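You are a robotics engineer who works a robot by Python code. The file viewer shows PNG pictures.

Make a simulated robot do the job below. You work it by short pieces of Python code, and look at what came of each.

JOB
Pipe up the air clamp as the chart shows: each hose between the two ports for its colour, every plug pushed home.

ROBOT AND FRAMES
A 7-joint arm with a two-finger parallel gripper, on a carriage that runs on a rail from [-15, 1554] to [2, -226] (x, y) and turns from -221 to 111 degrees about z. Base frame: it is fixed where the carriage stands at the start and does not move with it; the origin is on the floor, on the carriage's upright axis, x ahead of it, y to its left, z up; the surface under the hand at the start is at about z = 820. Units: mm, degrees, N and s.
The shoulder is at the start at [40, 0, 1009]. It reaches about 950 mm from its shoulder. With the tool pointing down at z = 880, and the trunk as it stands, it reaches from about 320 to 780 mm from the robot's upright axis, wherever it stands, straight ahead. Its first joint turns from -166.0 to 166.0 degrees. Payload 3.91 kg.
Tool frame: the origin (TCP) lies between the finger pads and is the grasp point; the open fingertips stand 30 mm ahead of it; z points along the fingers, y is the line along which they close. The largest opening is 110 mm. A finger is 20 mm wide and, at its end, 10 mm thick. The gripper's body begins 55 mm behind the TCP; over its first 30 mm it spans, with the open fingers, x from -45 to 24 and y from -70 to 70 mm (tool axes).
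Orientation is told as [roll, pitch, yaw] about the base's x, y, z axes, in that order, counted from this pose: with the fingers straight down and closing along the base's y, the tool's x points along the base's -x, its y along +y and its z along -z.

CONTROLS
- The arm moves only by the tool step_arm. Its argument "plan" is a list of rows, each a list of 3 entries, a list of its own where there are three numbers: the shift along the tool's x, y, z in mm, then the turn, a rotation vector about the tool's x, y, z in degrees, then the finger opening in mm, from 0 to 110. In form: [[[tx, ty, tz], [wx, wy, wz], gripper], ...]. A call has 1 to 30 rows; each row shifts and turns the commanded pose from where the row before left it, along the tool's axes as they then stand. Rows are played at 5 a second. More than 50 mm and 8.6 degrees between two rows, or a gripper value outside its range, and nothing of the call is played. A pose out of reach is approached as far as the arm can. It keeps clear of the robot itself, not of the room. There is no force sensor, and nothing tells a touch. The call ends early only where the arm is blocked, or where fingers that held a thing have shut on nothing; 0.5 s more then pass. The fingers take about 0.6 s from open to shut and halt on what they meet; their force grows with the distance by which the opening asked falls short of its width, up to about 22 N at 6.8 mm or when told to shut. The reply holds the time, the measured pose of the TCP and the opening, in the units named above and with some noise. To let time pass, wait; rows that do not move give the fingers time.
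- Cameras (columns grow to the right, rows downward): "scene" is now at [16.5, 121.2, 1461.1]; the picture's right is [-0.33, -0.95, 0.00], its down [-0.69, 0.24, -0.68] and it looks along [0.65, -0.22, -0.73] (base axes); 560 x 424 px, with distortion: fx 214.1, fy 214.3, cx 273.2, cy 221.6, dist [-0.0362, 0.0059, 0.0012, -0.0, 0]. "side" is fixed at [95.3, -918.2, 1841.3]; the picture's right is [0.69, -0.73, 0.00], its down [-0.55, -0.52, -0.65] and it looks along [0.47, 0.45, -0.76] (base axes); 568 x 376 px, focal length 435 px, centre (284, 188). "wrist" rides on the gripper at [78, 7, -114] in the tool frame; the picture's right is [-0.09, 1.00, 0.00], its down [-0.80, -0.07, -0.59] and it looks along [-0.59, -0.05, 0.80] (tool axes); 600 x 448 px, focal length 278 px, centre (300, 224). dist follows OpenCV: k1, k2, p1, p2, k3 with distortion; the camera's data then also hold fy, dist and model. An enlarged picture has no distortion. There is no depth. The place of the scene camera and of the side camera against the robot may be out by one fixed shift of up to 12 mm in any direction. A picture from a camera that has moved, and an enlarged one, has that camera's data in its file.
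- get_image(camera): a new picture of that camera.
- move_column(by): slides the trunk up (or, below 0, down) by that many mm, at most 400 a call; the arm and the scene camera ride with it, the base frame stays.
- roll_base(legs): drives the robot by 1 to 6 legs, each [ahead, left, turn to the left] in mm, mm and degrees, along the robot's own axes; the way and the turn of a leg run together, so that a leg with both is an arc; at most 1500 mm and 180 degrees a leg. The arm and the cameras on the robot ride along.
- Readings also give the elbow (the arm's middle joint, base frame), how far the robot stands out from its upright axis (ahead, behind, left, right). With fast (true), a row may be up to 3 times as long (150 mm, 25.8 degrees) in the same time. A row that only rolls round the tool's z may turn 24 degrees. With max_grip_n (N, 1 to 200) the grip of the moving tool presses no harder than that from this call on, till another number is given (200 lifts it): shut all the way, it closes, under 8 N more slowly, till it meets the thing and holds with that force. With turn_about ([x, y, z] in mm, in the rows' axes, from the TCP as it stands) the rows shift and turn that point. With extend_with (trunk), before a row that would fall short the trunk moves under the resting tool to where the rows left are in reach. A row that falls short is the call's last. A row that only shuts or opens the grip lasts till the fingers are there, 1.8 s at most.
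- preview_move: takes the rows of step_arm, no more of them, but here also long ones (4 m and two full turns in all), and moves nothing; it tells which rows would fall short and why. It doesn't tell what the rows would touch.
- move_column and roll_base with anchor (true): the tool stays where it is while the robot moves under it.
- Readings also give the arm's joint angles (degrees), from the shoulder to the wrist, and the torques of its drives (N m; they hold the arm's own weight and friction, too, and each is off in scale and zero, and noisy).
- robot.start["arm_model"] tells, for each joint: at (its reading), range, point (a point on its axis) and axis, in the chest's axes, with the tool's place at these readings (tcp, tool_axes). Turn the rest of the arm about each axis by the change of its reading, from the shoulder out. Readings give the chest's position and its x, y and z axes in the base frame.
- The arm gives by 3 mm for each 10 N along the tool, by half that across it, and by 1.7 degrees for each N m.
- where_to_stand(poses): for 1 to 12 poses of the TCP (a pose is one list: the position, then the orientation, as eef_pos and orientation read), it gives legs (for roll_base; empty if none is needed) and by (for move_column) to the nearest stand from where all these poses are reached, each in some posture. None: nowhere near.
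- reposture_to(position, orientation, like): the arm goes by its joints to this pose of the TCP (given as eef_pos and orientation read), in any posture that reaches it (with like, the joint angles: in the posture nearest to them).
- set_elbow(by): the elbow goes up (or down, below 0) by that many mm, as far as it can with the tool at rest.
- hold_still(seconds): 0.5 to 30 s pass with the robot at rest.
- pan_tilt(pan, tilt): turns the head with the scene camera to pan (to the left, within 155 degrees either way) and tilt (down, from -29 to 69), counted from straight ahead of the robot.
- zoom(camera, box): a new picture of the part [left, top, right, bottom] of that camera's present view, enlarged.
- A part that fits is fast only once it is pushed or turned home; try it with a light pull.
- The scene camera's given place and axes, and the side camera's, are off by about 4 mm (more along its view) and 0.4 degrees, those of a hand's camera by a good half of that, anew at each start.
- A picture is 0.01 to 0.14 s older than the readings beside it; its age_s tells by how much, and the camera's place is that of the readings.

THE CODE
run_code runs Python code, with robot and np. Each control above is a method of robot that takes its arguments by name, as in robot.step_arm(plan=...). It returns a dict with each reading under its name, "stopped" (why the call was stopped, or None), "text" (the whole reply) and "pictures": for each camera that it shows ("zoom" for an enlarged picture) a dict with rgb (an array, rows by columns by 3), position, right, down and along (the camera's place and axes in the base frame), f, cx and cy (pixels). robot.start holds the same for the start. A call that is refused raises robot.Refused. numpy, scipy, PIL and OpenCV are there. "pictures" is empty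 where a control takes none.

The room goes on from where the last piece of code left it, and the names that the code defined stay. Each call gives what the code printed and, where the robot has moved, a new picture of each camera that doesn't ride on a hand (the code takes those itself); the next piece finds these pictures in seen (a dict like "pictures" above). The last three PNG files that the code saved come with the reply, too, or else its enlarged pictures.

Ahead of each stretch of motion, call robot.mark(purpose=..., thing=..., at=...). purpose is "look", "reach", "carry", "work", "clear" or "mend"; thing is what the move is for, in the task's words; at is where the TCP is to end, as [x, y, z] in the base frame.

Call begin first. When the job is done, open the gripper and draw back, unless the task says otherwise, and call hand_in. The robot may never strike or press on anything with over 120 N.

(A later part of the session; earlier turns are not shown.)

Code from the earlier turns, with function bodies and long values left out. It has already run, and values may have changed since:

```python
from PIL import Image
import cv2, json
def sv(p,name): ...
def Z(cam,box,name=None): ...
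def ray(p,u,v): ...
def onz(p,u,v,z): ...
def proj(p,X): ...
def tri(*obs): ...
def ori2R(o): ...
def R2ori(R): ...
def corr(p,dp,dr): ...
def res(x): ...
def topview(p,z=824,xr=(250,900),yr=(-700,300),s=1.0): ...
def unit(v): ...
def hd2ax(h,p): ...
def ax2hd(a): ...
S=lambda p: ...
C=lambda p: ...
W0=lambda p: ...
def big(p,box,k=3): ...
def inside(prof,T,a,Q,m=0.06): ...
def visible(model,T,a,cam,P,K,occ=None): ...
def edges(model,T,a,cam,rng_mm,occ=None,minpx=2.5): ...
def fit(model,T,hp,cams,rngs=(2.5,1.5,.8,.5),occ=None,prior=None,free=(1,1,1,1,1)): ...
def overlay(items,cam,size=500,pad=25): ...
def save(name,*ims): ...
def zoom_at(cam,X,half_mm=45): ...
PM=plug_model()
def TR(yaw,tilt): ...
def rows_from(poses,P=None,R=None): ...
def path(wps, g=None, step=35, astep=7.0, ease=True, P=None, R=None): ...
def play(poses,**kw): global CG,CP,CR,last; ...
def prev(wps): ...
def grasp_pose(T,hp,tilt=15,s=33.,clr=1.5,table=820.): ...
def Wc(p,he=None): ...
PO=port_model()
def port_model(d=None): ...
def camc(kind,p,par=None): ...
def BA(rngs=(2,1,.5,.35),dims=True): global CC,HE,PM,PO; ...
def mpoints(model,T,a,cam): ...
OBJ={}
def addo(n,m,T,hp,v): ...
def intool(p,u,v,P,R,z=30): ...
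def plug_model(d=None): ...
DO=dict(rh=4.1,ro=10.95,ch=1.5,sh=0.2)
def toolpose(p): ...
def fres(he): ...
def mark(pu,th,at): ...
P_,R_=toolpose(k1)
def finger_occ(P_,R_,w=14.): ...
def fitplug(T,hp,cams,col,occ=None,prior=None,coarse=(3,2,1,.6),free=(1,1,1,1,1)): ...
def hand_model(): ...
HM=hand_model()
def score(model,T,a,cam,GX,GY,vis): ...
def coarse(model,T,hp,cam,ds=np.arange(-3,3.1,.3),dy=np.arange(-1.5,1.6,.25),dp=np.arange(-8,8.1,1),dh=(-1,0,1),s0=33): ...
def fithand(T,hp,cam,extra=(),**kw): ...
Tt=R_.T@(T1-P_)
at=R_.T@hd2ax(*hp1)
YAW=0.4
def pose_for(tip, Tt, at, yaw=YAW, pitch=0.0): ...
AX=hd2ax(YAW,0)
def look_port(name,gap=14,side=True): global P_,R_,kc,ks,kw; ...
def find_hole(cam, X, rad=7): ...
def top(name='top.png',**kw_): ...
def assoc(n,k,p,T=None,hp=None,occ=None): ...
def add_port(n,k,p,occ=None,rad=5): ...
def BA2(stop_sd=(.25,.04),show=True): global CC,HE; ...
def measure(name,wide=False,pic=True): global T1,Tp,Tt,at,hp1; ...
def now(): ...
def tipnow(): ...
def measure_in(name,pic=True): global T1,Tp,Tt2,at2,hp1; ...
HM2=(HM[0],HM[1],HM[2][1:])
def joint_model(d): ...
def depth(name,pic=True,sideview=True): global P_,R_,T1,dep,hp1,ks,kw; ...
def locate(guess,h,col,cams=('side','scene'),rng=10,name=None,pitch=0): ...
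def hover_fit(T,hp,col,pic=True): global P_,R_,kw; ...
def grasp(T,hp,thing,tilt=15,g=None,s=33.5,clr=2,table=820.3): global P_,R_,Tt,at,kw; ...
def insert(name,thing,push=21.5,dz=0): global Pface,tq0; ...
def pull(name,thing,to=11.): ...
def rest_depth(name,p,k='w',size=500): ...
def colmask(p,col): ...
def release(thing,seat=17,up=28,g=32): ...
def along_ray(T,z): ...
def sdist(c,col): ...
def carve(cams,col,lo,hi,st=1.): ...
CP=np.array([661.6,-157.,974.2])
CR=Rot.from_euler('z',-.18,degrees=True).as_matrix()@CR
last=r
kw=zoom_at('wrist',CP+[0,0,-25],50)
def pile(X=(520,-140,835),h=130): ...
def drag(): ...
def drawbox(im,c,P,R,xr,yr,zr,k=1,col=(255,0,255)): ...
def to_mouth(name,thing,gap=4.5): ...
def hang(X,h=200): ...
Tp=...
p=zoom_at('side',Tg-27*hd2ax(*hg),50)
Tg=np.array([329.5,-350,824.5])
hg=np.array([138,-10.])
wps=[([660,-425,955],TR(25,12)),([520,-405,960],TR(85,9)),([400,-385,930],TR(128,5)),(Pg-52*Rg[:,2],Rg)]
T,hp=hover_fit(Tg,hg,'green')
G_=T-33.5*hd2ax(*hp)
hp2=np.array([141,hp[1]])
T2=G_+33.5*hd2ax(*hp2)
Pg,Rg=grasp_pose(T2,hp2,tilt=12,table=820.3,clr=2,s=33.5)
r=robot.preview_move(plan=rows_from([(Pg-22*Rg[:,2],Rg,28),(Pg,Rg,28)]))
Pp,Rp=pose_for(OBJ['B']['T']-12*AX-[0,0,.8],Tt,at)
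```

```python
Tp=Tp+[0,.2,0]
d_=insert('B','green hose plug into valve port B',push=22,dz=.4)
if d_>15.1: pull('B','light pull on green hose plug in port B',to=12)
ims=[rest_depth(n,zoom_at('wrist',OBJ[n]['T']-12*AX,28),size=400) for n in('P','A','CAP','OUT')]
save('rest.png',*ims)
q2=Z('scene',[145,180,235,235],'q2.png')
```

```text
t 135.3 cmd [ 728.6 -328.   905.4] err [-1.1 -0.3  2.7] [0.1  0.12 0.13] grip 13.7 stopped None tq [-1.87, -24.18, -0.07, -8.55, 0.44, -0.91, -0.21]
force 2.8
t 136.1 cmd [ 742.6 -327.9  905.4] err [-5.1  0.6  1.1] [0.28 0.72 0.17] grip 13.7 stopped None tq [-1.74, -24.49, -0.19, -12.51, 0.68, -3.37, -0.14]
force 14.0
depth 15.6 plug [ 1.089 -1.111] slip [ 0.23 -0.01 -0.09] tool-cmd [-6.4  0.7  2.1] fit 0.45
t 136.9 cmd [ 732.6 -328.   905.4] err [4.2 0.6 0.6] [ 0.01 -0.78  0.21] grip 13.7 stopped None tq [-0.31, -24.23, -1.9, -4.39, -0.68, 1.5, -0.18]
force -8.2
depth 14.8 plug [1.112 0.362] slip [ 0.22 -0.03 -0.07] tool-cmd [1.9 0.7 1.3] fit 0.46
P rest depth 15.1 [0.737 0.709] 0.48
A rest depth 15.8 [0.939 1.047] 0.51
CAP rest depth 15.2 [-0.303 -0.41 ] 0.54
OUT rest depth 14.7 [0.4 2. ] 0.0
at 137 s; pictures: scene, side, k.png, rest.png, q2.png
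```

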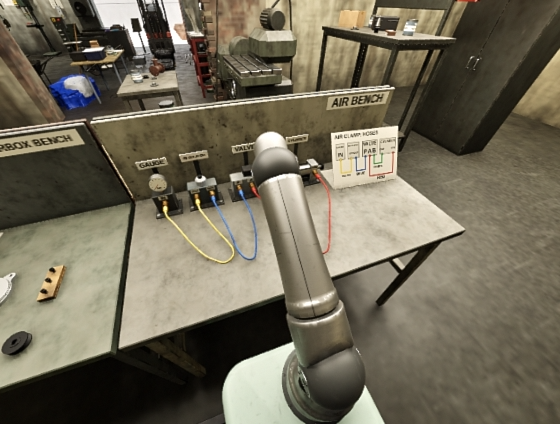

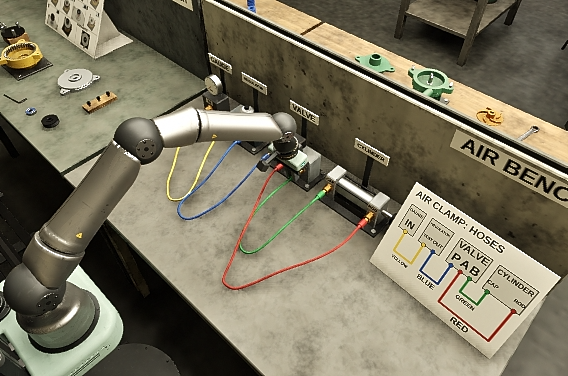

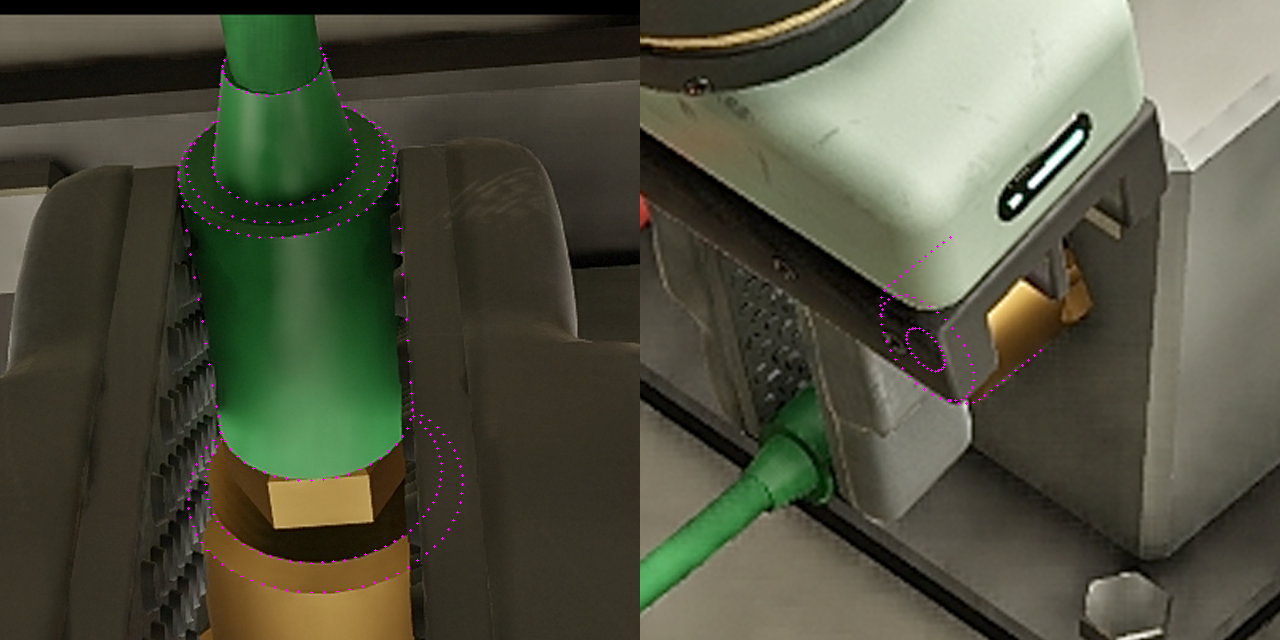

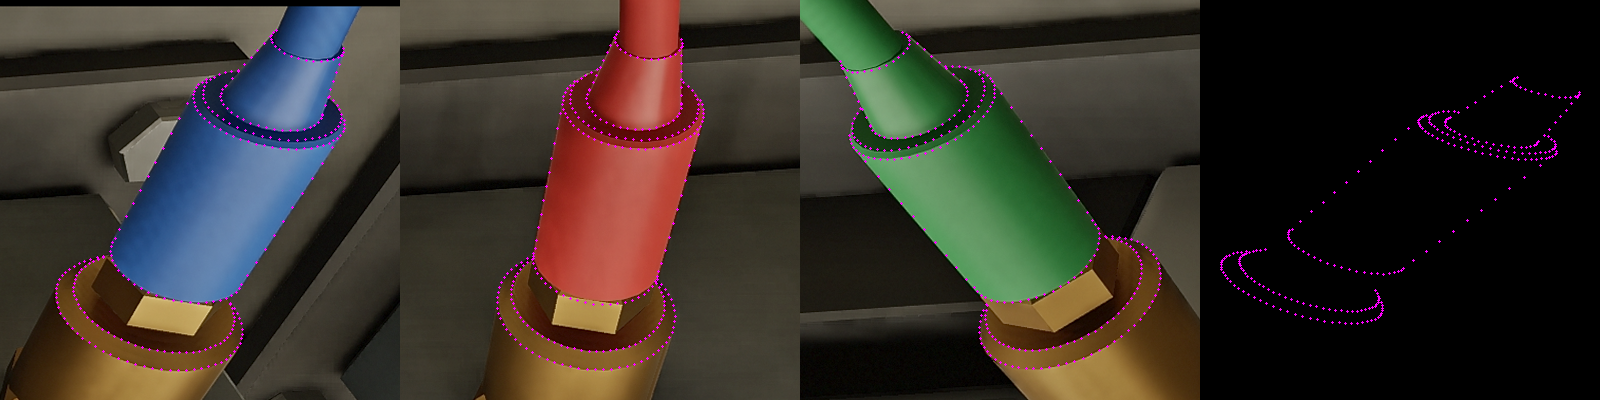

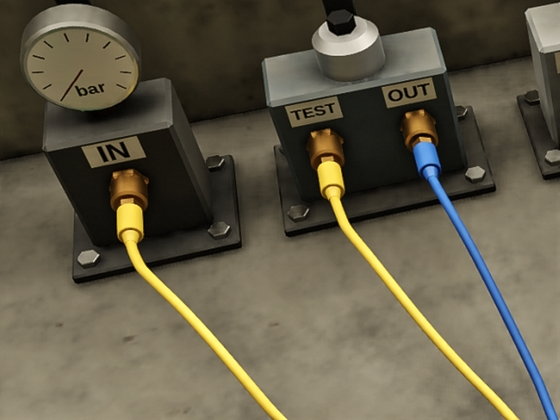

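```python
P0=Pface+18.5*AX; Pu=np.array([555,-250,1110.]); mark('clear','green hose plug in valve port B',Pu)
ps=[(P0,CR,0),(P0,CR,32),(P0-10*CR[:,2],CR,32),(P0-28*CR[:,2],CR,32),(P0-50*CR[:,2],CR,32)]
CG=32; ps+=path([(P0-85*CR[:,2]+[-20,6,0],TR(0,14)),(Pu,TR(0,30))],P=ps[-1][0],R=CR,step=38,g=80)
play(ps)
allp=['IN','TEST','OUT','P','A','B','CAP','ROD']
Zw={n:zoom_at('wrist',OBJ[n]['T']-12*AX,28) for n in allp}
ims=[rest_depth(n,Zw[n],size=380) for n in allp]
Image.fromarray(np.vstack([np.hstack(ims[:4]),np.hstack(ims[4:])])).save('rest.png')
sv(robot.get_image(camera='wrist')['pictures']['wrist'],'wf.png')
```

```text
t 140.1 cmd [ 555. -250. 1110.] err [0.9 1.4 0.2] [ 0.17 -0.3  -0.1 ] grip 78.8 stopped None tq [-2.03, -10.95, 1.14, -8.54, 0.05, -0.66, -0.19]
IN rest depth 15.1 [1.85  0.152] 0.48
TEST rest depth 15.1 [1.347 0.148] 0.48
OUT rest depth 14.8 [1.89  0.905] 0.47
P rest depth 15.0 [0.364 0.692] 0.38
A rest depth 15.0 [0.902 0.429] 0.4
B rest depth 14.5 [ 0.89  -0.003] 0.26
CAP rest depth 15.2 [ 0.409 -0.082] 0.26
ROD rest depth 15.7 [-0.291  0.414] 0.27
at 140 s; pictures: scene, side, rest.png, wf.png
```

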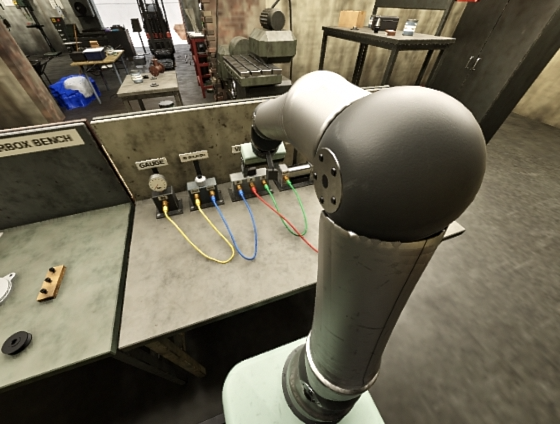

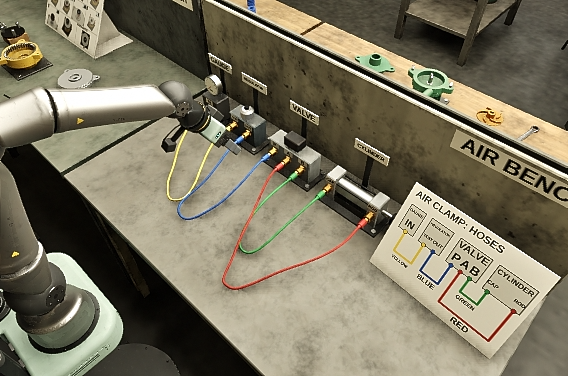

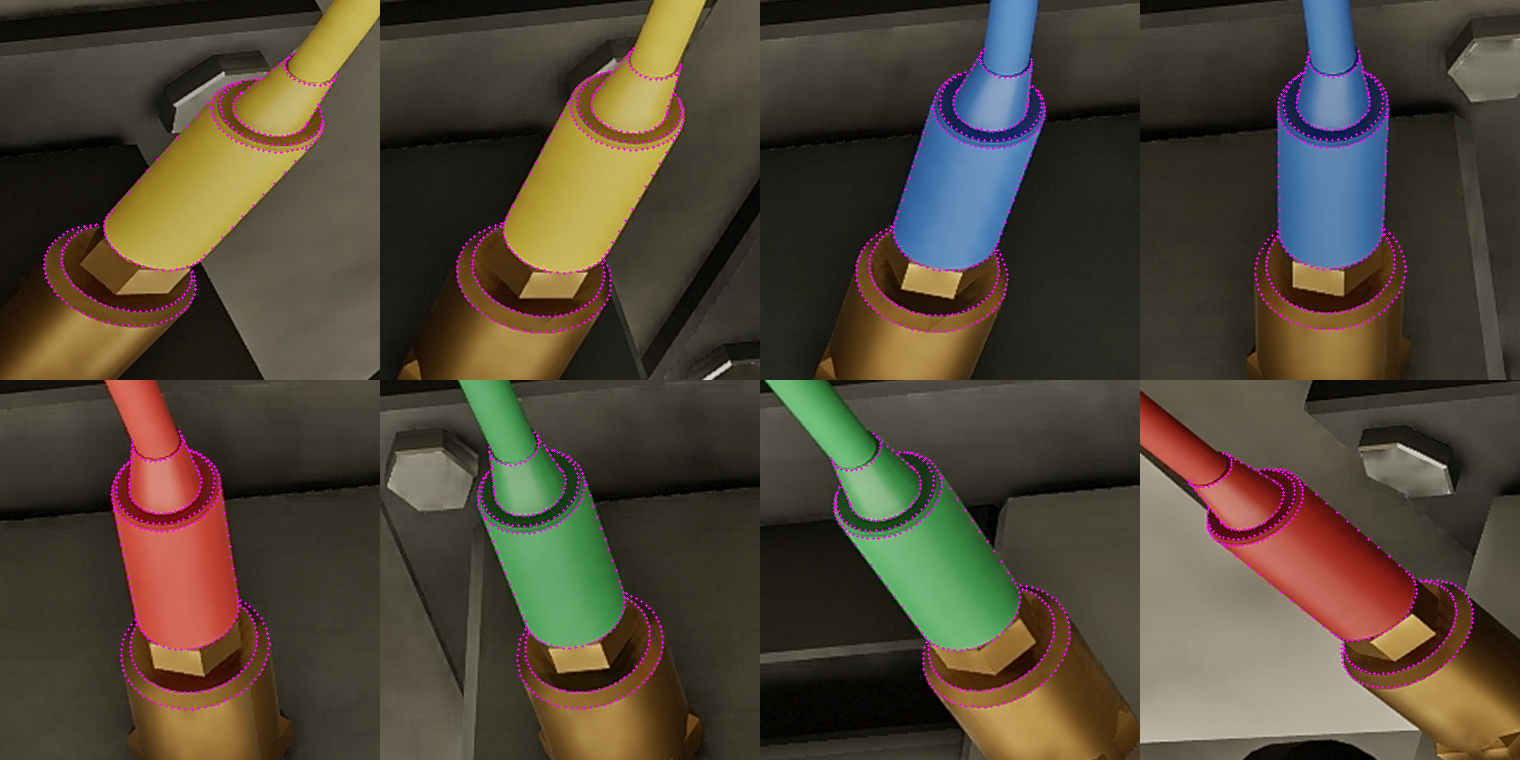

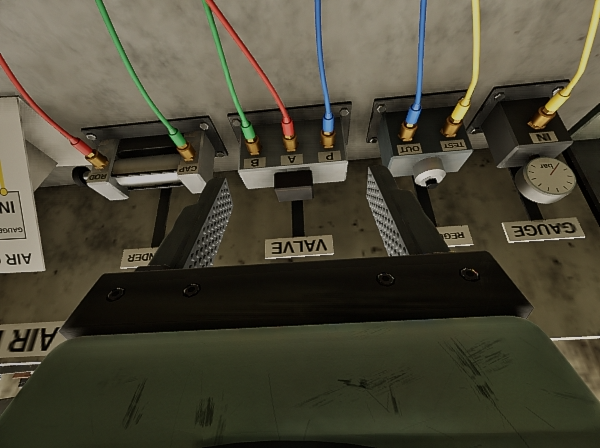

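```python
PO2=(PO[0],[(2.5,DO['ro'],16,DO['ro'],14)],[(DO['ch'],DO['ro'],60,'all'),(0,DO['ro']-DO['ch'],60,'all')])
def seat3(n,views):
    X=OBJ[n]['T']; cams=[]; T=X+15.2*AX; hp=np.array([YAW,0.])
    for k,p in views:
        c=camc(k,p); v=unit(X-c['position'])
        JM=joint_model(15.2); JM=(JM[0],HM2[1],JM[2]+HM2[2])
        sc,Tc,_=coarse(JM,T,hp,c,ds=np.arange(-3,3.1,.2),dy=np.arange(-3,3.1,.2),dp=(0,),dh=(0,))
        occ=lambda Q:inside(HM[0],Tc,AX,Q,-.9)&((Q-Tc)@AX<-15.3)
        X0=Tc-15.2*AX
        Xp,_,inf=fit(PO2,X0,[180+YAW,0],[c],rngs=(.4,.3,.2),free=(1,1,1,0,0),occ=occ,prior=lambda T_,a_:np.repeat((T_-X0)@v*.5,80))
        cams.append(corr(c,X-Xp,np.zeros(3)))
    T1,h1,inf=fit(HM2,T,hp,cams,rngs=(.5,.4,.3,.2))
    a=hd2ax(*h1); d=T1-16*a-X
    print(n,'hex to port: axial %.2f lateral %.2f vertical %.2f'%(16+d@AX,d[1],d[2]),h1.round(1),round(inf['med'],2))
    return np.vstack([overlay([(HM2,T1,h1),(PO2,X,[180+YAW,0])],c,230,6) for c in cams])
Zs={n:zoom_at('side',OBJ[n]['T']-12*AX,28) for n in allp}; Zc={n:zoom_at('scene',OBJ[n]['T']-12*AX,28) for n in allp}
ims=[]
for n in allp:
    v=[('w',Zw[n])]+([('s',Zs[n])] if n not in('IN','TEST') else [])+([('c',Zc[n])] if n!='ROD' else [])
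    im=seat3(n,v); ims.append(np.vstack([im,np.zeros((690-len(im),230,3),np.uint8)]))
save('seat.png',*ims)
sv(Z('side',[260,140,350,200]),'s_end.png')
```

```text
IN hex to port: axial 15.30 lateral 0.09 vertical -0.37 [1.7 0.4] 0.5
TEST hex to port: axial 14.54 lateral -0.39 vertical 0.38 [1.4 0.1] 0.51
OUT hex to port: axial 14.61 lateral -0.33 vertical 0.15 [1.8 1. ] 0.59
P hex to port: axial 15.41 lateral 0.23 vertical -0.18 [0.5 0.9] 0.5
A hex to port: axial 15.61 lateral -0.01 vertical -0.31 [0.9 0.9] 0.5
B hex to port: axial 14.96 lateral -0.14 vertical -0.24 [1.  0.2] 0.5
CAP hex to port: axial 15.64 lateral -0.12 vertical -0.24 [0.7 0.1] 0.5
ROD hex to port: axial 15.76 lateral -0.01 vertical -0.12 [-0.1  0.5] 0.49
at 140 s; pictures: seat.png, s_end.png
```

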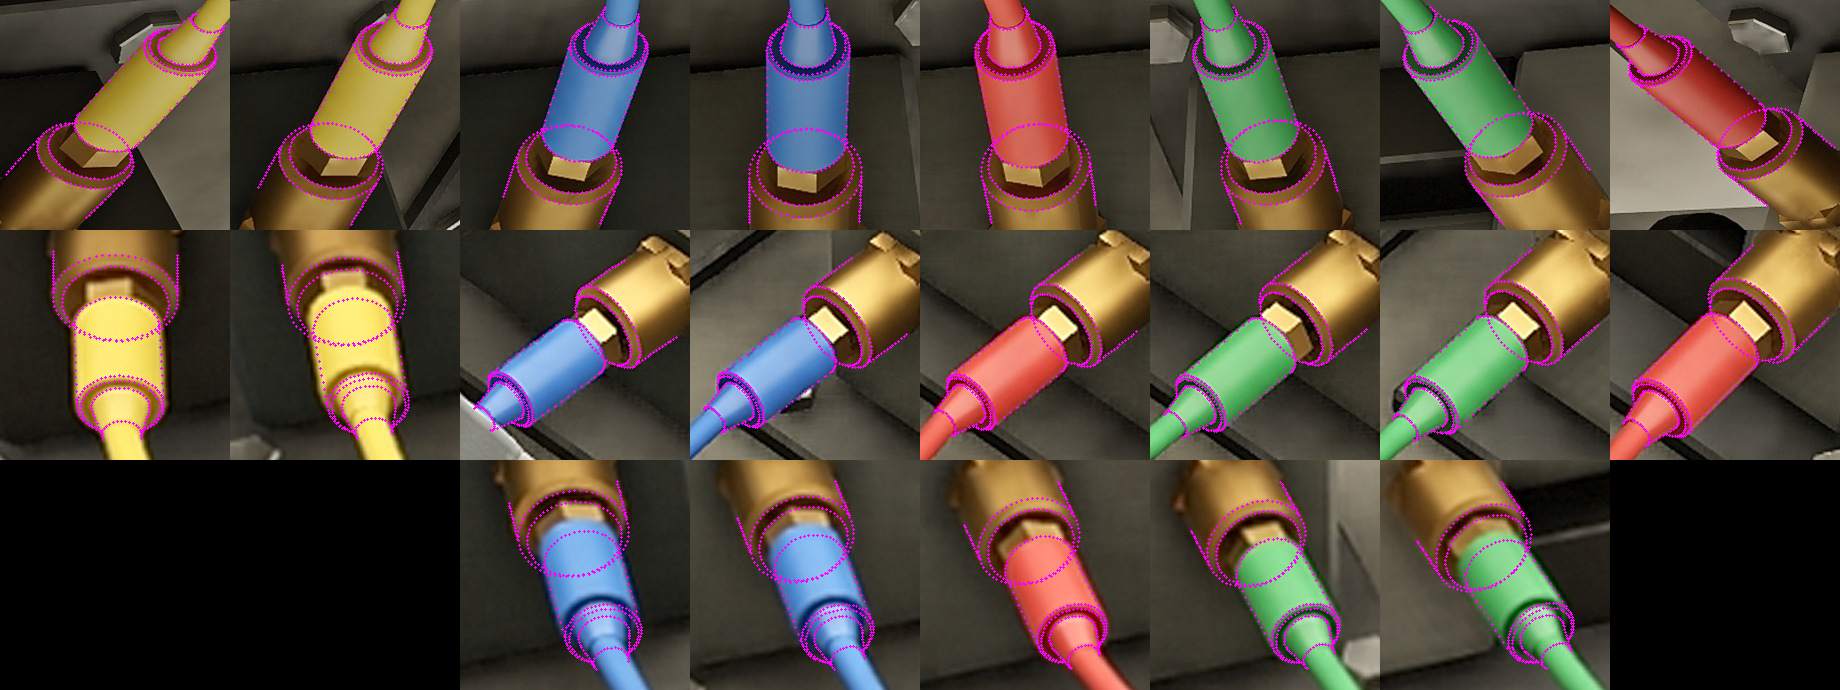

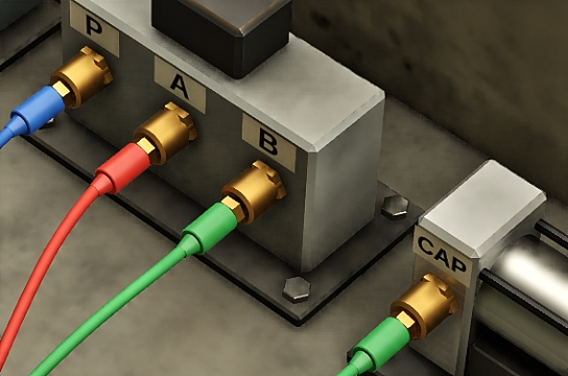

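```python
def seat_pose(n):
    R=TR(YAW,15); return OBJ[n]['T']+(15-33.5)*AX-23.5*R[:,2],R
def seat_hover(n):
    global kw,P_,R_,Tseen
    kw=zoom_at('wrist',OBJ[n]['T']-12*AX,30); P_,R_=toolpose(kw); c=Wc(kw)
    JM=joint_model(15.); JM=(JM[0],HM2[1],JM[2]+HM2[2])
    sc,Tseen,_=coarse(JM,OBJ[n]['T']+15*AX,[YAW,0],c,ds=np.arange(-3,3.1,.2),dy=np.arange(-3,3.1,.2),dp=(0,),dh=(0,))
    print('seen-map',Tseen-OBJ[n]['T']-15*AX,'tool-cmd',P_-CP); save('h.png',rest_depth(n,kw))
Pg,Rg=seat_pose('B'); mark('reach','green hose plug in valve port B',Pg)
play(path([(Pg-90*Rg[:,2]+[-15,5,0],TR(YAW,17)),(Pg-38*Rg[:,2],Rg)],step=38,g=30))
seat_hover('B')
```

```text
t 142.1 cmd [ 725.5 -326.9  940.4] err [2.9 1.  0.1] [ 0.19  0.   -0.05] grip 31.5 stopped None tq [-2.4, -23.26, -0.47, -7.4, 0.19, -0.43, -0.3]
seen-map [-0.304 -1.014 -0.199] tool-cmd [ 0.971 -0.266  1.376]
B rest depth 14.5 [ 0.885 -0.231] 0.5
at 142 s; pictures: scene, side, h.png
```

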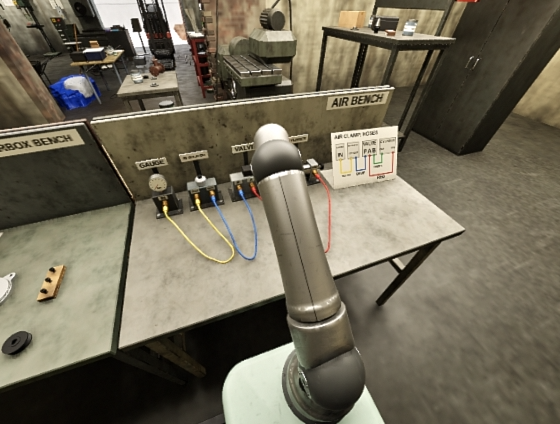

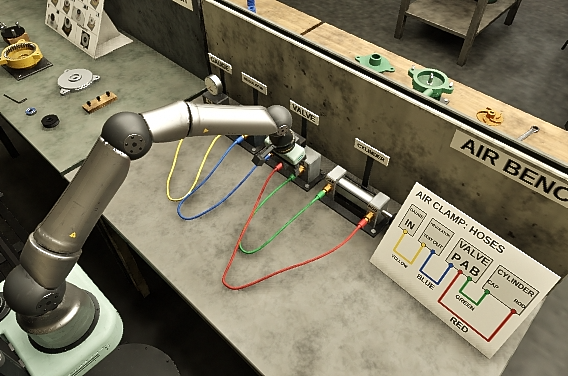

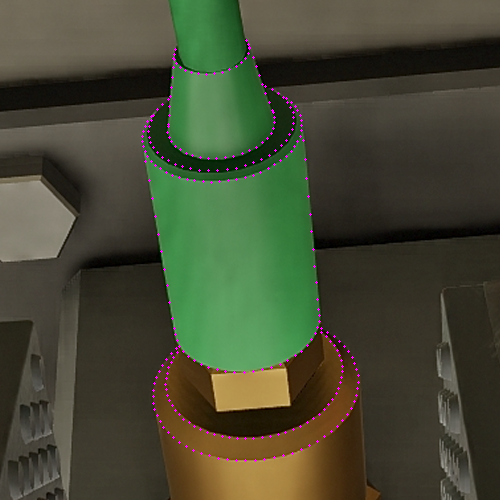

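```python
def repress(n,thing,push=6.5):
    global Tt,at,tq0
    Tc=Tseen-(P_-CP); R=CR; Pg=Tc-34*AX-23.5*R[:,2]+[0,-.5,0]
    mark('reach',thing,Pg)
    play([(Pg-26*R[:,2],R,30),(Pg-10*R[:,2],R,30),(Pg,R,30),(Pg,R,0)]); tq0=-.4
    Tt=R.T@(Tc-Pg); at=R.T@AX
    mark('work','press home '+thing,Pg+push*AX)
    play([(Pg+3.5*AX,R,0),(Pg+push*AX,R,0)]); print('force',round((tq0-last['joint torques'][5])/.22,1))
    depth(n)
    P0=Pg+2.5*AX; mark('clear',thing,P0-38*R[:,2])
    play([(P0,R,0),(P0,R,30),(P0-12*R[:,2],R,30),(P0-38*R[:,2],R,30)])
    save('h.png',rest_depth(n,zoom_at('wrist',OBJ[n]['T']-12*AX,30)))
repress('B','green hose plug in valve port B')
```

```text
t 143.5 cmd [ 733.6 -328.1  902.1] err [0.2 1.1 0.5] [ 0.19  0.   -0.05] grip 13.6 stopped None tq [-2.05, -24.78, -0.57, -7.82, 0.16, -0.29, -0.14]
t 144.3 cmd [ 740.1 -328.   902.1] err [-4.1  0.4  1.3] [ 0.29  0.7  -0.02] grip 13.6 stopped None tq [-3.17, -25.81, -0.53, -12.85, 0.95, -3.18, -0.2]
force 12.6
depth 15.5 plug [ 0.611 -0.745] slip [-0.63 -0.24  0.02] tool-cmd [-5.4  0.3  1. ] fit 0.48
t 145.7 cmd [ 726.3 -328.1  938.8] err [-0.7  1.9  1.6] [-0.1  -0.   -0.13] grip 29.7 stopped None tq [-2.04, -22.55, -0.94, -8.0, 0.08, -0.28, -0.15]
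B rest depth 15.5 [ 0.675 -0.812] 0.49
at 146 s; pictures: scene, side, k.png, h.png
```

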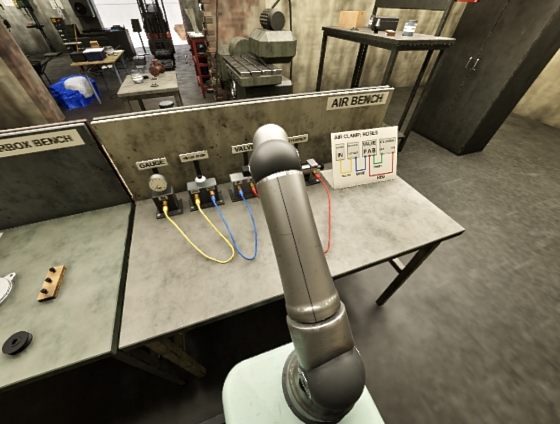

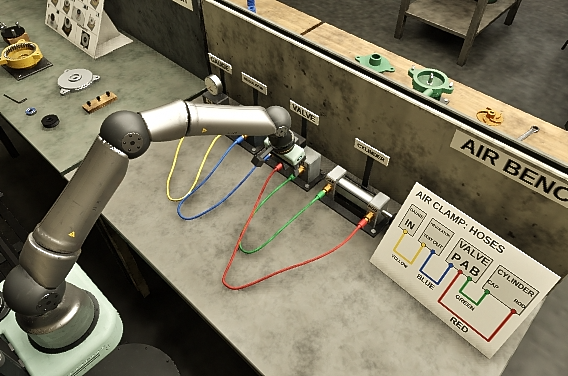

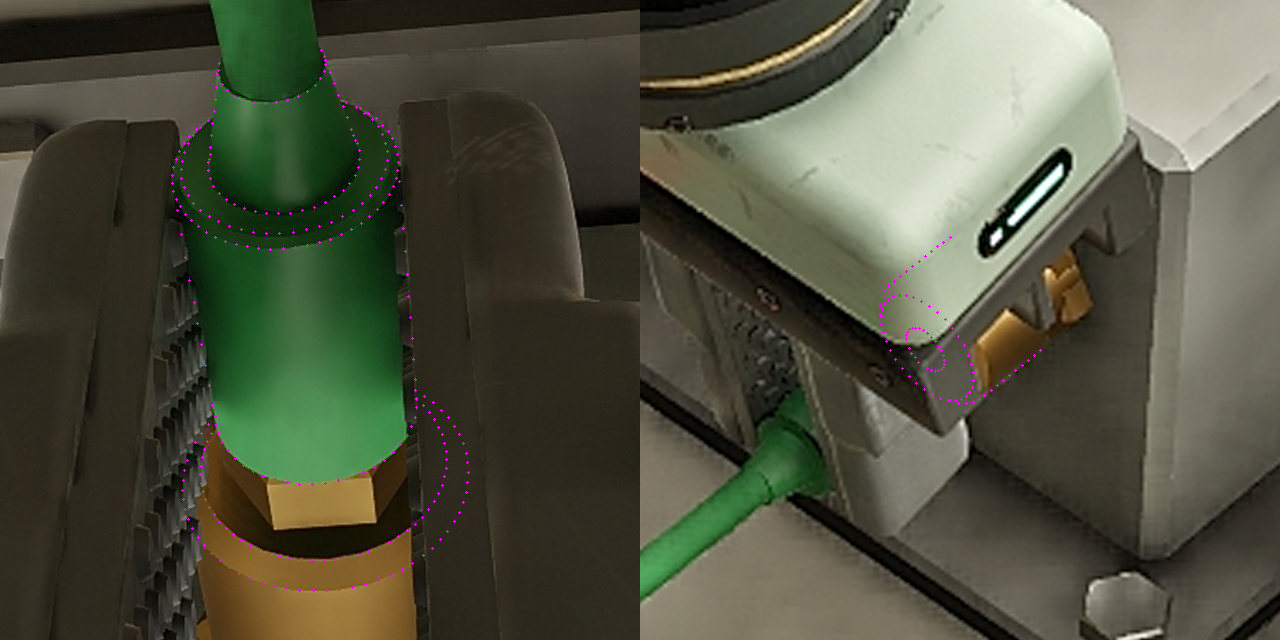

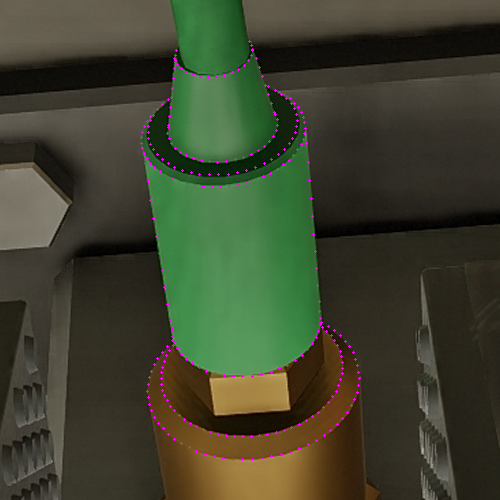

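```python
ims=[rest_depth(n,zoom_at('wrist',OBJ[n]['T']-12*AX,28),size=380) for n in('P','A','CAP')]
Pg,Rg=seat_pose('OUT'); mark('reach','blue hose plug in regulator port OUT',Pg)
Ph=Pg-38*Rg[:,2]
play(path([((CP+Ph)/2+[-4,0,10],Rg),(Ph,Rg)],step=36))
seat_hover('OUT')
ims+=[rest_depth(n,zoom_at('wrist',OBJ[n]['T']-12*AX,28),size=380) for n in('P','TEST','IN')]
Image.fromarray(np.vstack([np.hstack(ims[:3]),np.hstack(ims[3:])])).save('rest.png')
```

```text
P rest depth 15.0 [ 1.078 -0.018] 0.47
A rest depth 15.3 [0.996 0.276] 0.51
CAP rest depth 15.2 [ 0.094 -0.253] 0.44
t 147.7 cmd [723.3 -91.2 940.5] err [ 1.3 -1.2  0.5] [-0.1  -0.   -0.13] grip 29.7 stopped None tq [-1.79, -23.87, -0.99, -7.47, 0.11, -0.43, -0.3]
seen-map [-0.935  0.95  -0.815] tool-cmd [ 0.555 -0.55  -0.299]
OUT rest depth 14.6 [1.387 0.443] 0.49
P rest depth 15.2 [-1.069 -0.178] 0.51
TEST rest depth 15.0 [ 1.164 -0.265] 0.5
IN rest depth 15.0 [ 2.663 -0.545] 0.09
at 148 s; pictures: scene, side, h.png, rest.png
```

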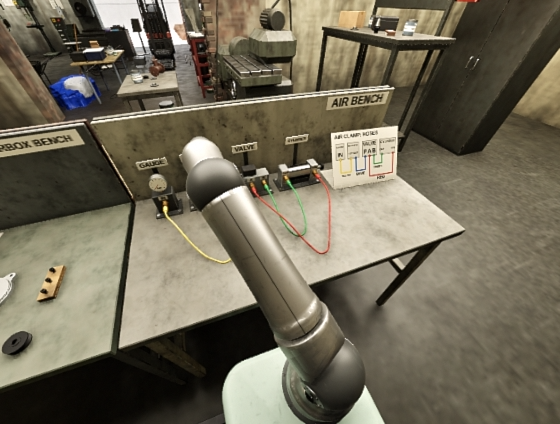

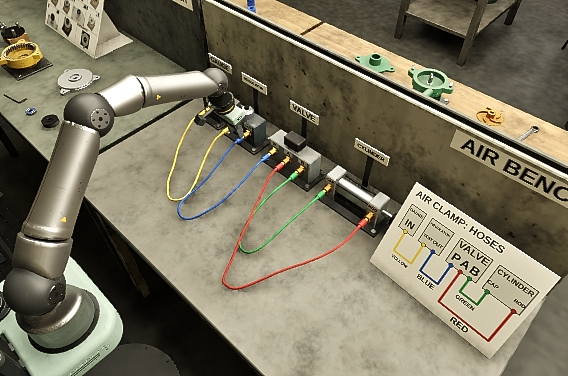

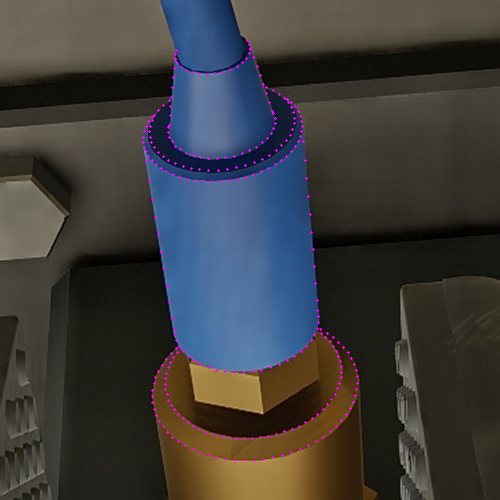

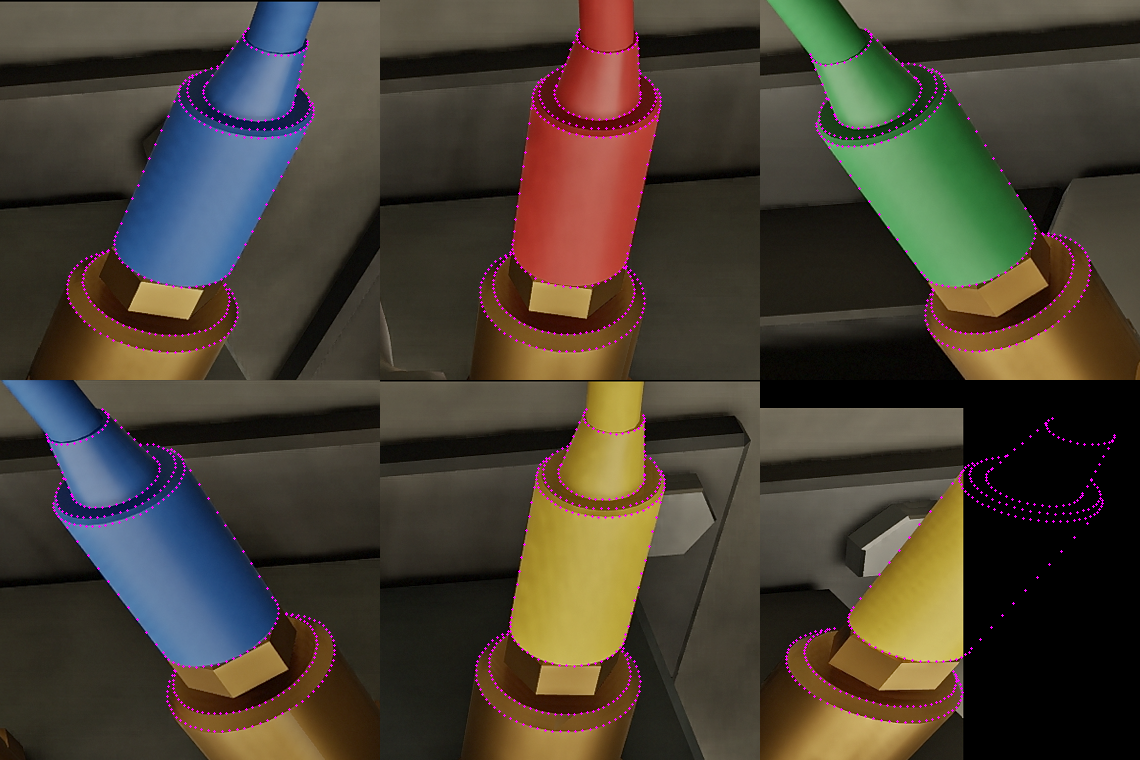

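```python
def repress(n,thing,push=6.5):
    global Tt,at,tq0
    Tc=Tseen-(P_-CP); R=CR; Pg=Tc-34*AX-23.5*R[:,2]+[0,-.5,0]
    mark('reach',thing,Pg)
    play([(Pg-26*R[:,2],R,30),(Pg-10*R[:,2],R,30),(Pg,R,30),(Pg,R,0)]); tq0=-.4
    Tt=R.T@(Tc-Pg); at=R.T@AX
    mark('work','press home '+thing,Pg+push*AX)
    play([(Pg+push*k*AX,R,0) for k in(.4,.75,1)]); print('force',round((tq0-last['joint torques'][5])/.22,1))
    depth(n)
    P0=Pg+2.5*AX; mark('clear',thing,P0-38*R[:,2])
    play([(P0,R,0),(P0,R,30),(P0-12*R[:,2],R,30),(P0-38*R[:,2],R,30)])
    save('h.png',rest_depth(n,zoom_at('wrist',OBJ[n]['T']-12*AX,30)))
repress('OUT','blue hose plug in regulator port OUT',push=11)
```

```text
t 149.1 cmd [731.1 -90.2 903.3] err [ 1.6 -0.7  0. ] [-0.1   0.1  -0.23] grip 13.8 stopped None tq [-2.94, -23.91, -0.59, -8.77, 0.3, -0.68, -0.23]
t 150.1 cmd [742.1 -90.1 903.3] err [-8.  -0.7  0.7] [-0.3   1.8  -0.27] grip 13.9 stopped None tq [-0.54, -25.56, -2.18, -16.88, 0.75, -6.18, -0.32]
time_s: 150.1
eef_pos: [734.1, -90.8, 904.0]
orientation: [-0.3, -13.2, 0.2]
gripper_width: 13.9
joint angles: [-24.3, 52.8, -24.0, 64.2, 20.2, 53.8, 0.6]
joint torques: [-0.54, -25.56, -2.18, -16.88, 0.75, -6.18, -0.32]
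elbow: [342.6, -106.9, 1211.2]
joints allow a turn about the tool's z of: [190.0, -200.0]
trunk travel left (down, up): [-455.0, 135.0]
robot x, y, heading: [3.8, -226.3, -0.2]
stands out: [762.0, 209.0, 1990.0, 213.0]
chest position: [1.6, -225.2, 1010.7]
chest axes: [[1.0, -0.0029, 0.0018], [0.0029, 1.0, 0.0003], [-0.0018, -0.0003, 1.0]]
head pan, tilt: [-19.0, 46.9]
Traceback (most recent call last):
  File "code80", line 14, in <module>
    repress('OUT','blue hose plug in regulator port OUT',push=11)
    ~~~~~~~^^^^^^^^^^^^^^^^^^^^^^^^^^^^^^^^^^^^^^^^^^^^^^^^^^^^^^
  File "code80", line 9, in repress
    play([(Pg+push*k*AX,R,0) for k in(.4,.75,1)]); print('force',round((tq0-last['joint torques'][5])/.22,1))
    ~~~~^^^^^^^^^^^^^^^^^^^^^^^^^^^^^^^^^^^^^^^^^
RuntimeError: move ended short
at 150 s; pictures: scene, side
```

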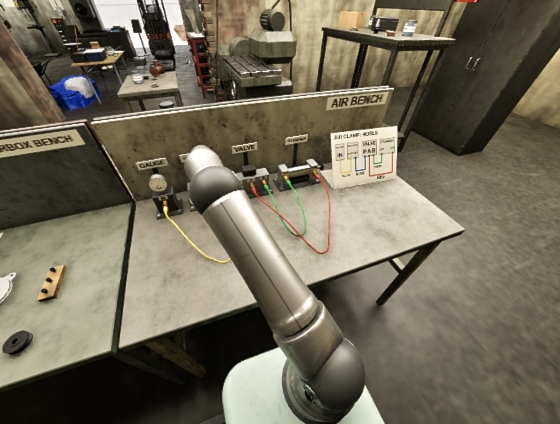

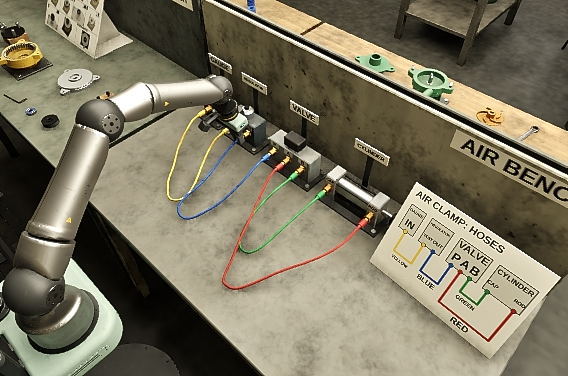

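```python
depth('OUT')
R=CR; P0=CP-8.5*AX; mark('clear','blue hose plug in regulator port OUT',P0-38*R[:,2])
play([(P0+4*AX,R,0),(P0,R,0),(P0,R,30),(P0-12*R[:,2],R,30),(P0-38*R[:,2],R,30)])
save('h.png',*[rest_depth(n,zoom_at('wrist',OBJ[n]['T']-12*AX,30)) for n in('OUT','TEST')])
```

```text
depth 15.5 plug [ 0.099 -0.731] slip [ 0.13 -0.26  0.89] tool-cmd [-9.   0.   0.1] fit 0.52
t 151.8 cmd [723.8 -90.2 940. ] err [1.4 1.7 0. ] [ 0.1   0.2  -0.17] grip 29.8 stopped None tq [-1.25, -23.36, -1.01, -7.91, -0.05, -0.32, -0.15]
OUT rest depth 15.2 [ 0.283 -0.201] 0.49
TEST rest depth 15.1 [ 1.118 -0.475] 0.47
at 152 s; pictures: scene, side, k.png, h.png
```

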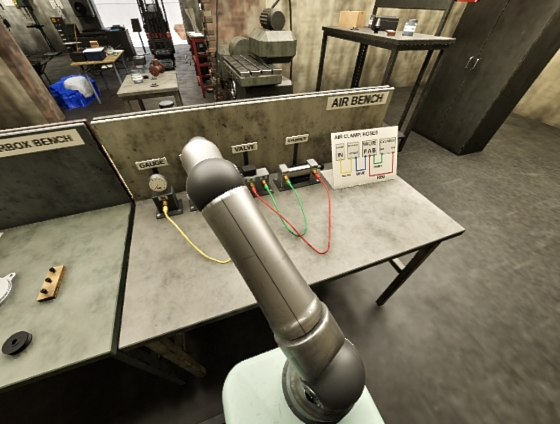

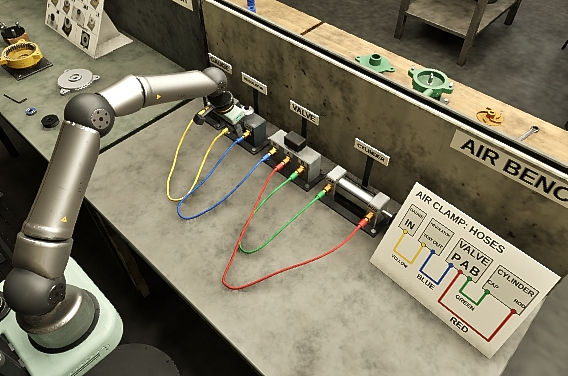

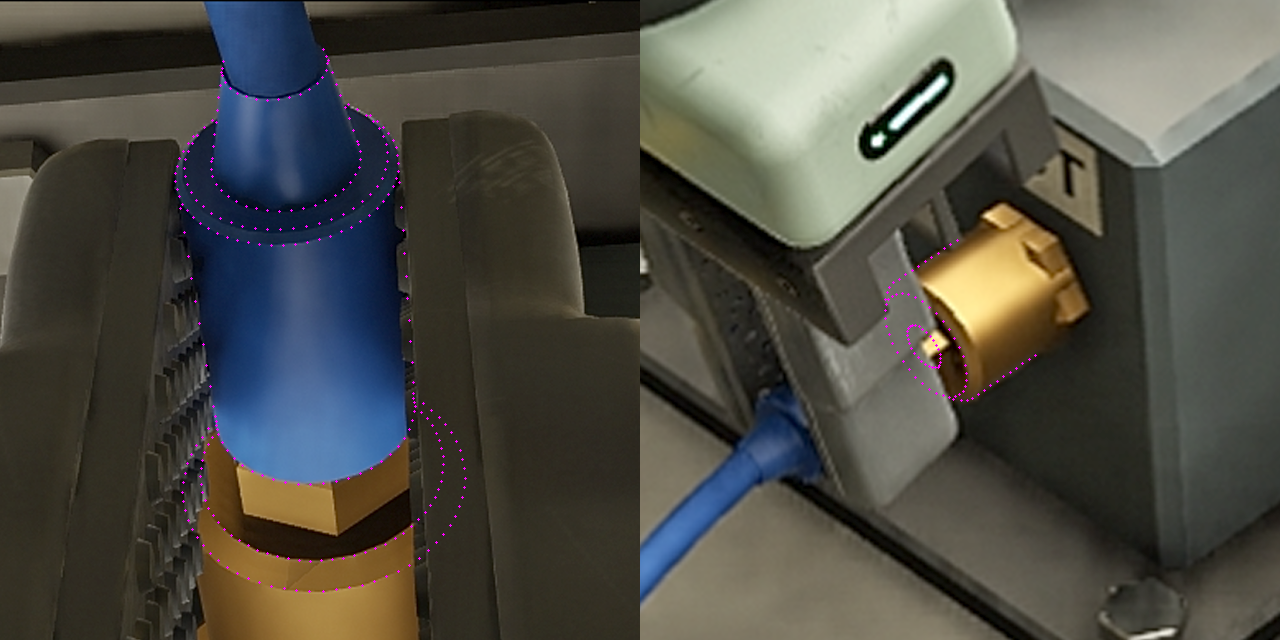

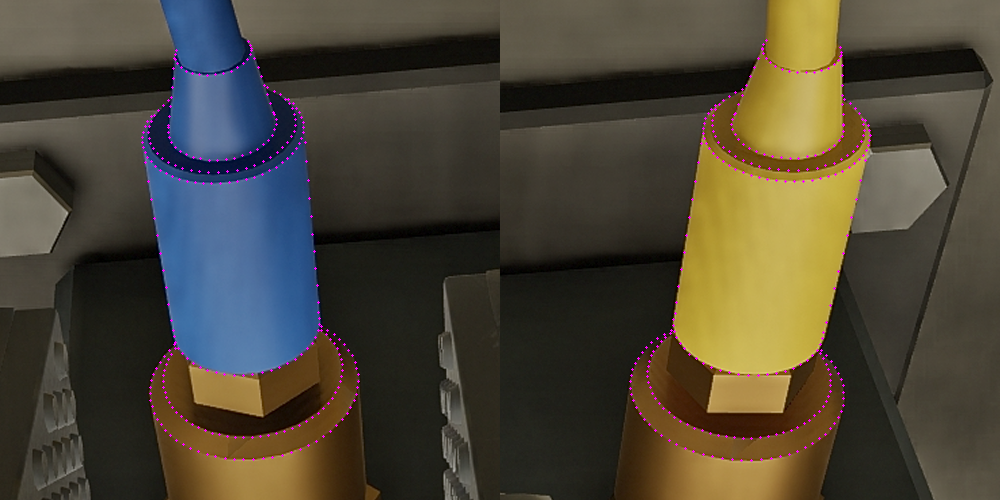

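```python
Pu=np.array([555,-215,1110.]); mark('clear','air clamp and its hoses',Pu)
play(path([(CP-45*CR[:,2]+[-15,-8,0],TR(0,17)),(Pu,TR(0,30))],step=38,g=80))
ims=[rest_depth(n,zoom_at('wrist',OBJ[n]['T']-12*AX,28),size=330) for n in allp]
Image.fromarray(np.vstack([np.hstack(ims[:4]),np.hstack(ims[4:])])).save('rest.png')
wf=robot.get_image(camera='wrist')['pictures']['wrist']
Image.fromarray(cv2.resize(np.asarray(wf['rgb']).astype(np.uint8)[:280][::-1,::-1].copy(),None,fx=2,fy=2,interpolation=cv2.INTER_CUBIC)).save('wf.png')
sv(Z('side',[155,70,568,370]),'end.png')
```

```text
t 154.0 cmd [ 555. -215. 1110.] err [1.6 0.9 1.1] [ 0.09 -0.1   0.25] grip 79.7 stopped None tq [-2.2, -10.98, 1.19, -8.82, 0.01, -0.56, -0.2]
IN rest depth 15.0 [ 1.901 -0.102] 0.48
TEST rest depth 15.0 [ 1.265 -0.209] 0.46
OUT rest depth 15.3 [0.776 0.235] 0.26
P rest depth 15.0 [0.151 0.33 ] 0.26
A rest depth 14.9 [0.69  0.049] 0.48
B rest depth 15.4 [ 0.206 -0.837] 0.26
CAP rest depth 15.2 [-0.022 -0.404] 0.27
ROD rest depth 15.6 [-0.888  0.085] 0.25
at 154 s; pictures: scene, side, rest.png, wf.png, end.png
```

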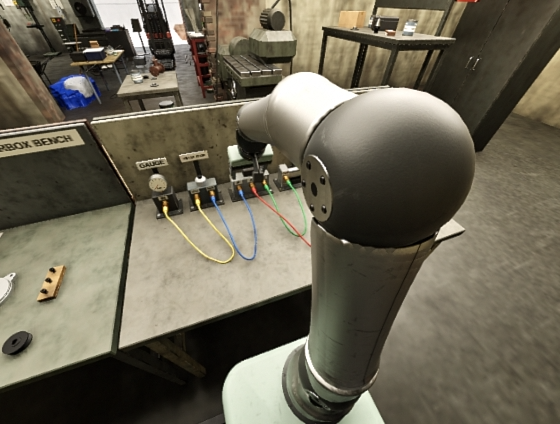

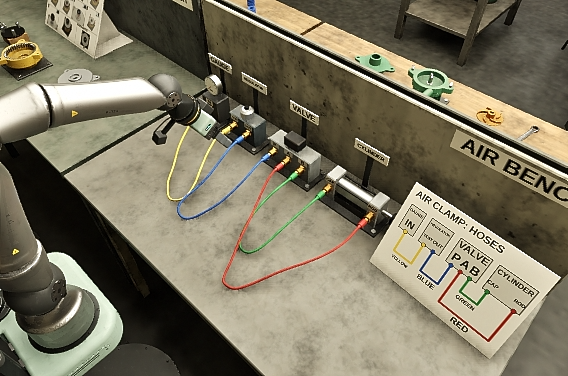

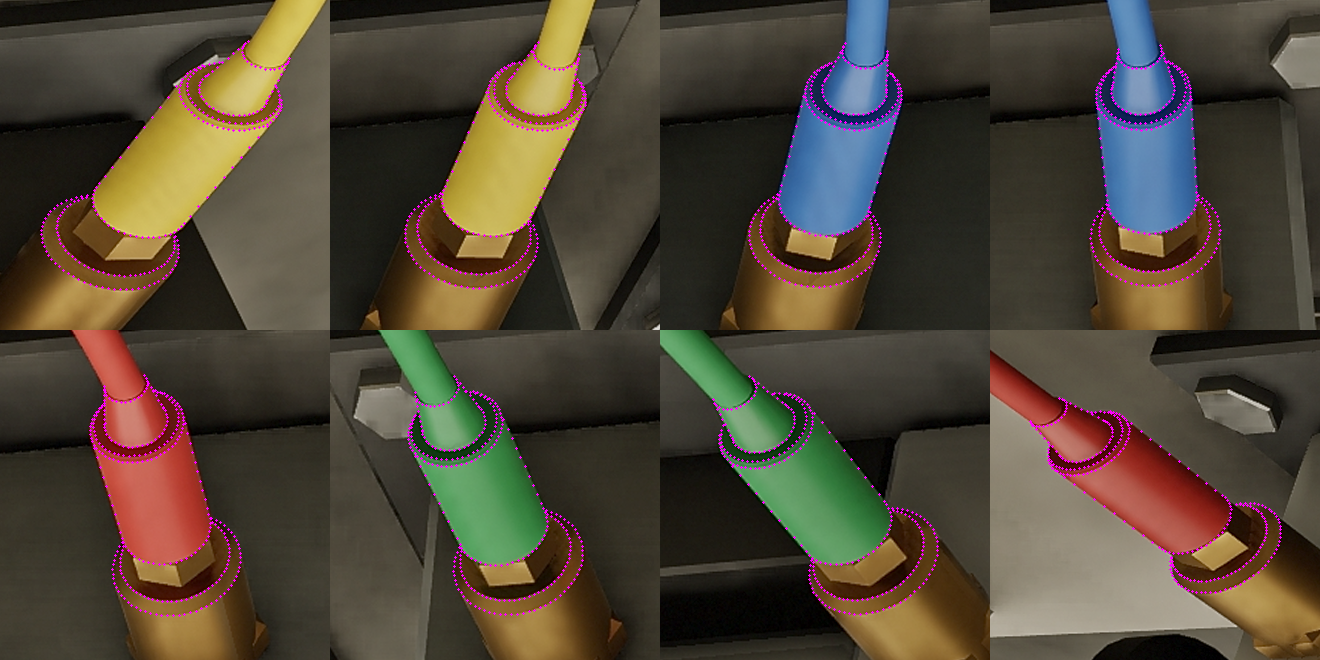

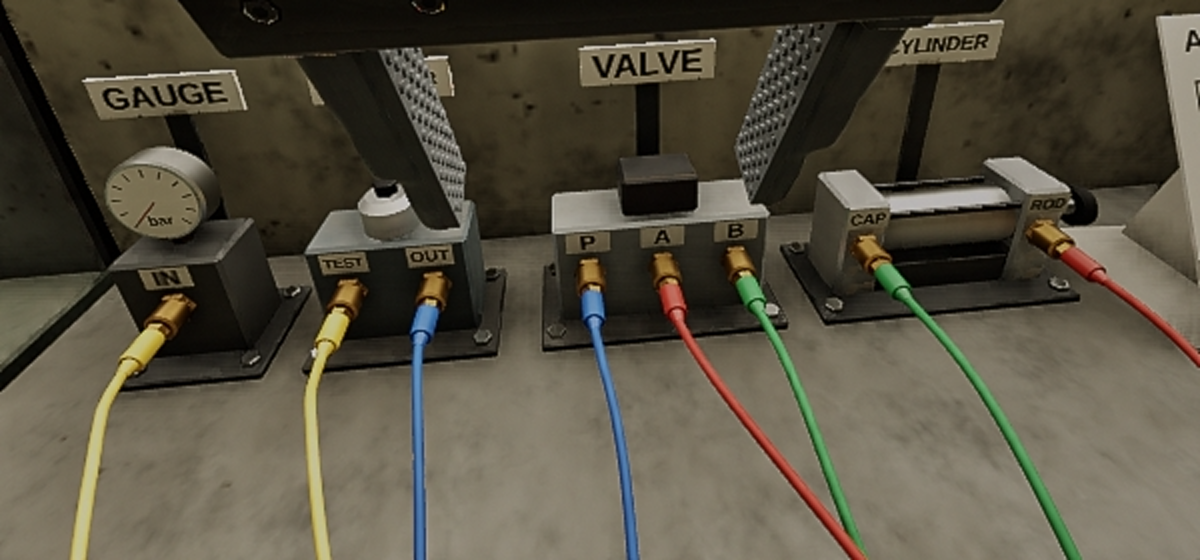

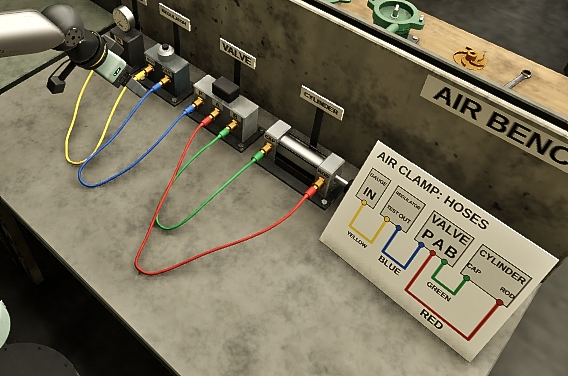

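Request:
hand_in()

```text
Handed in.
```

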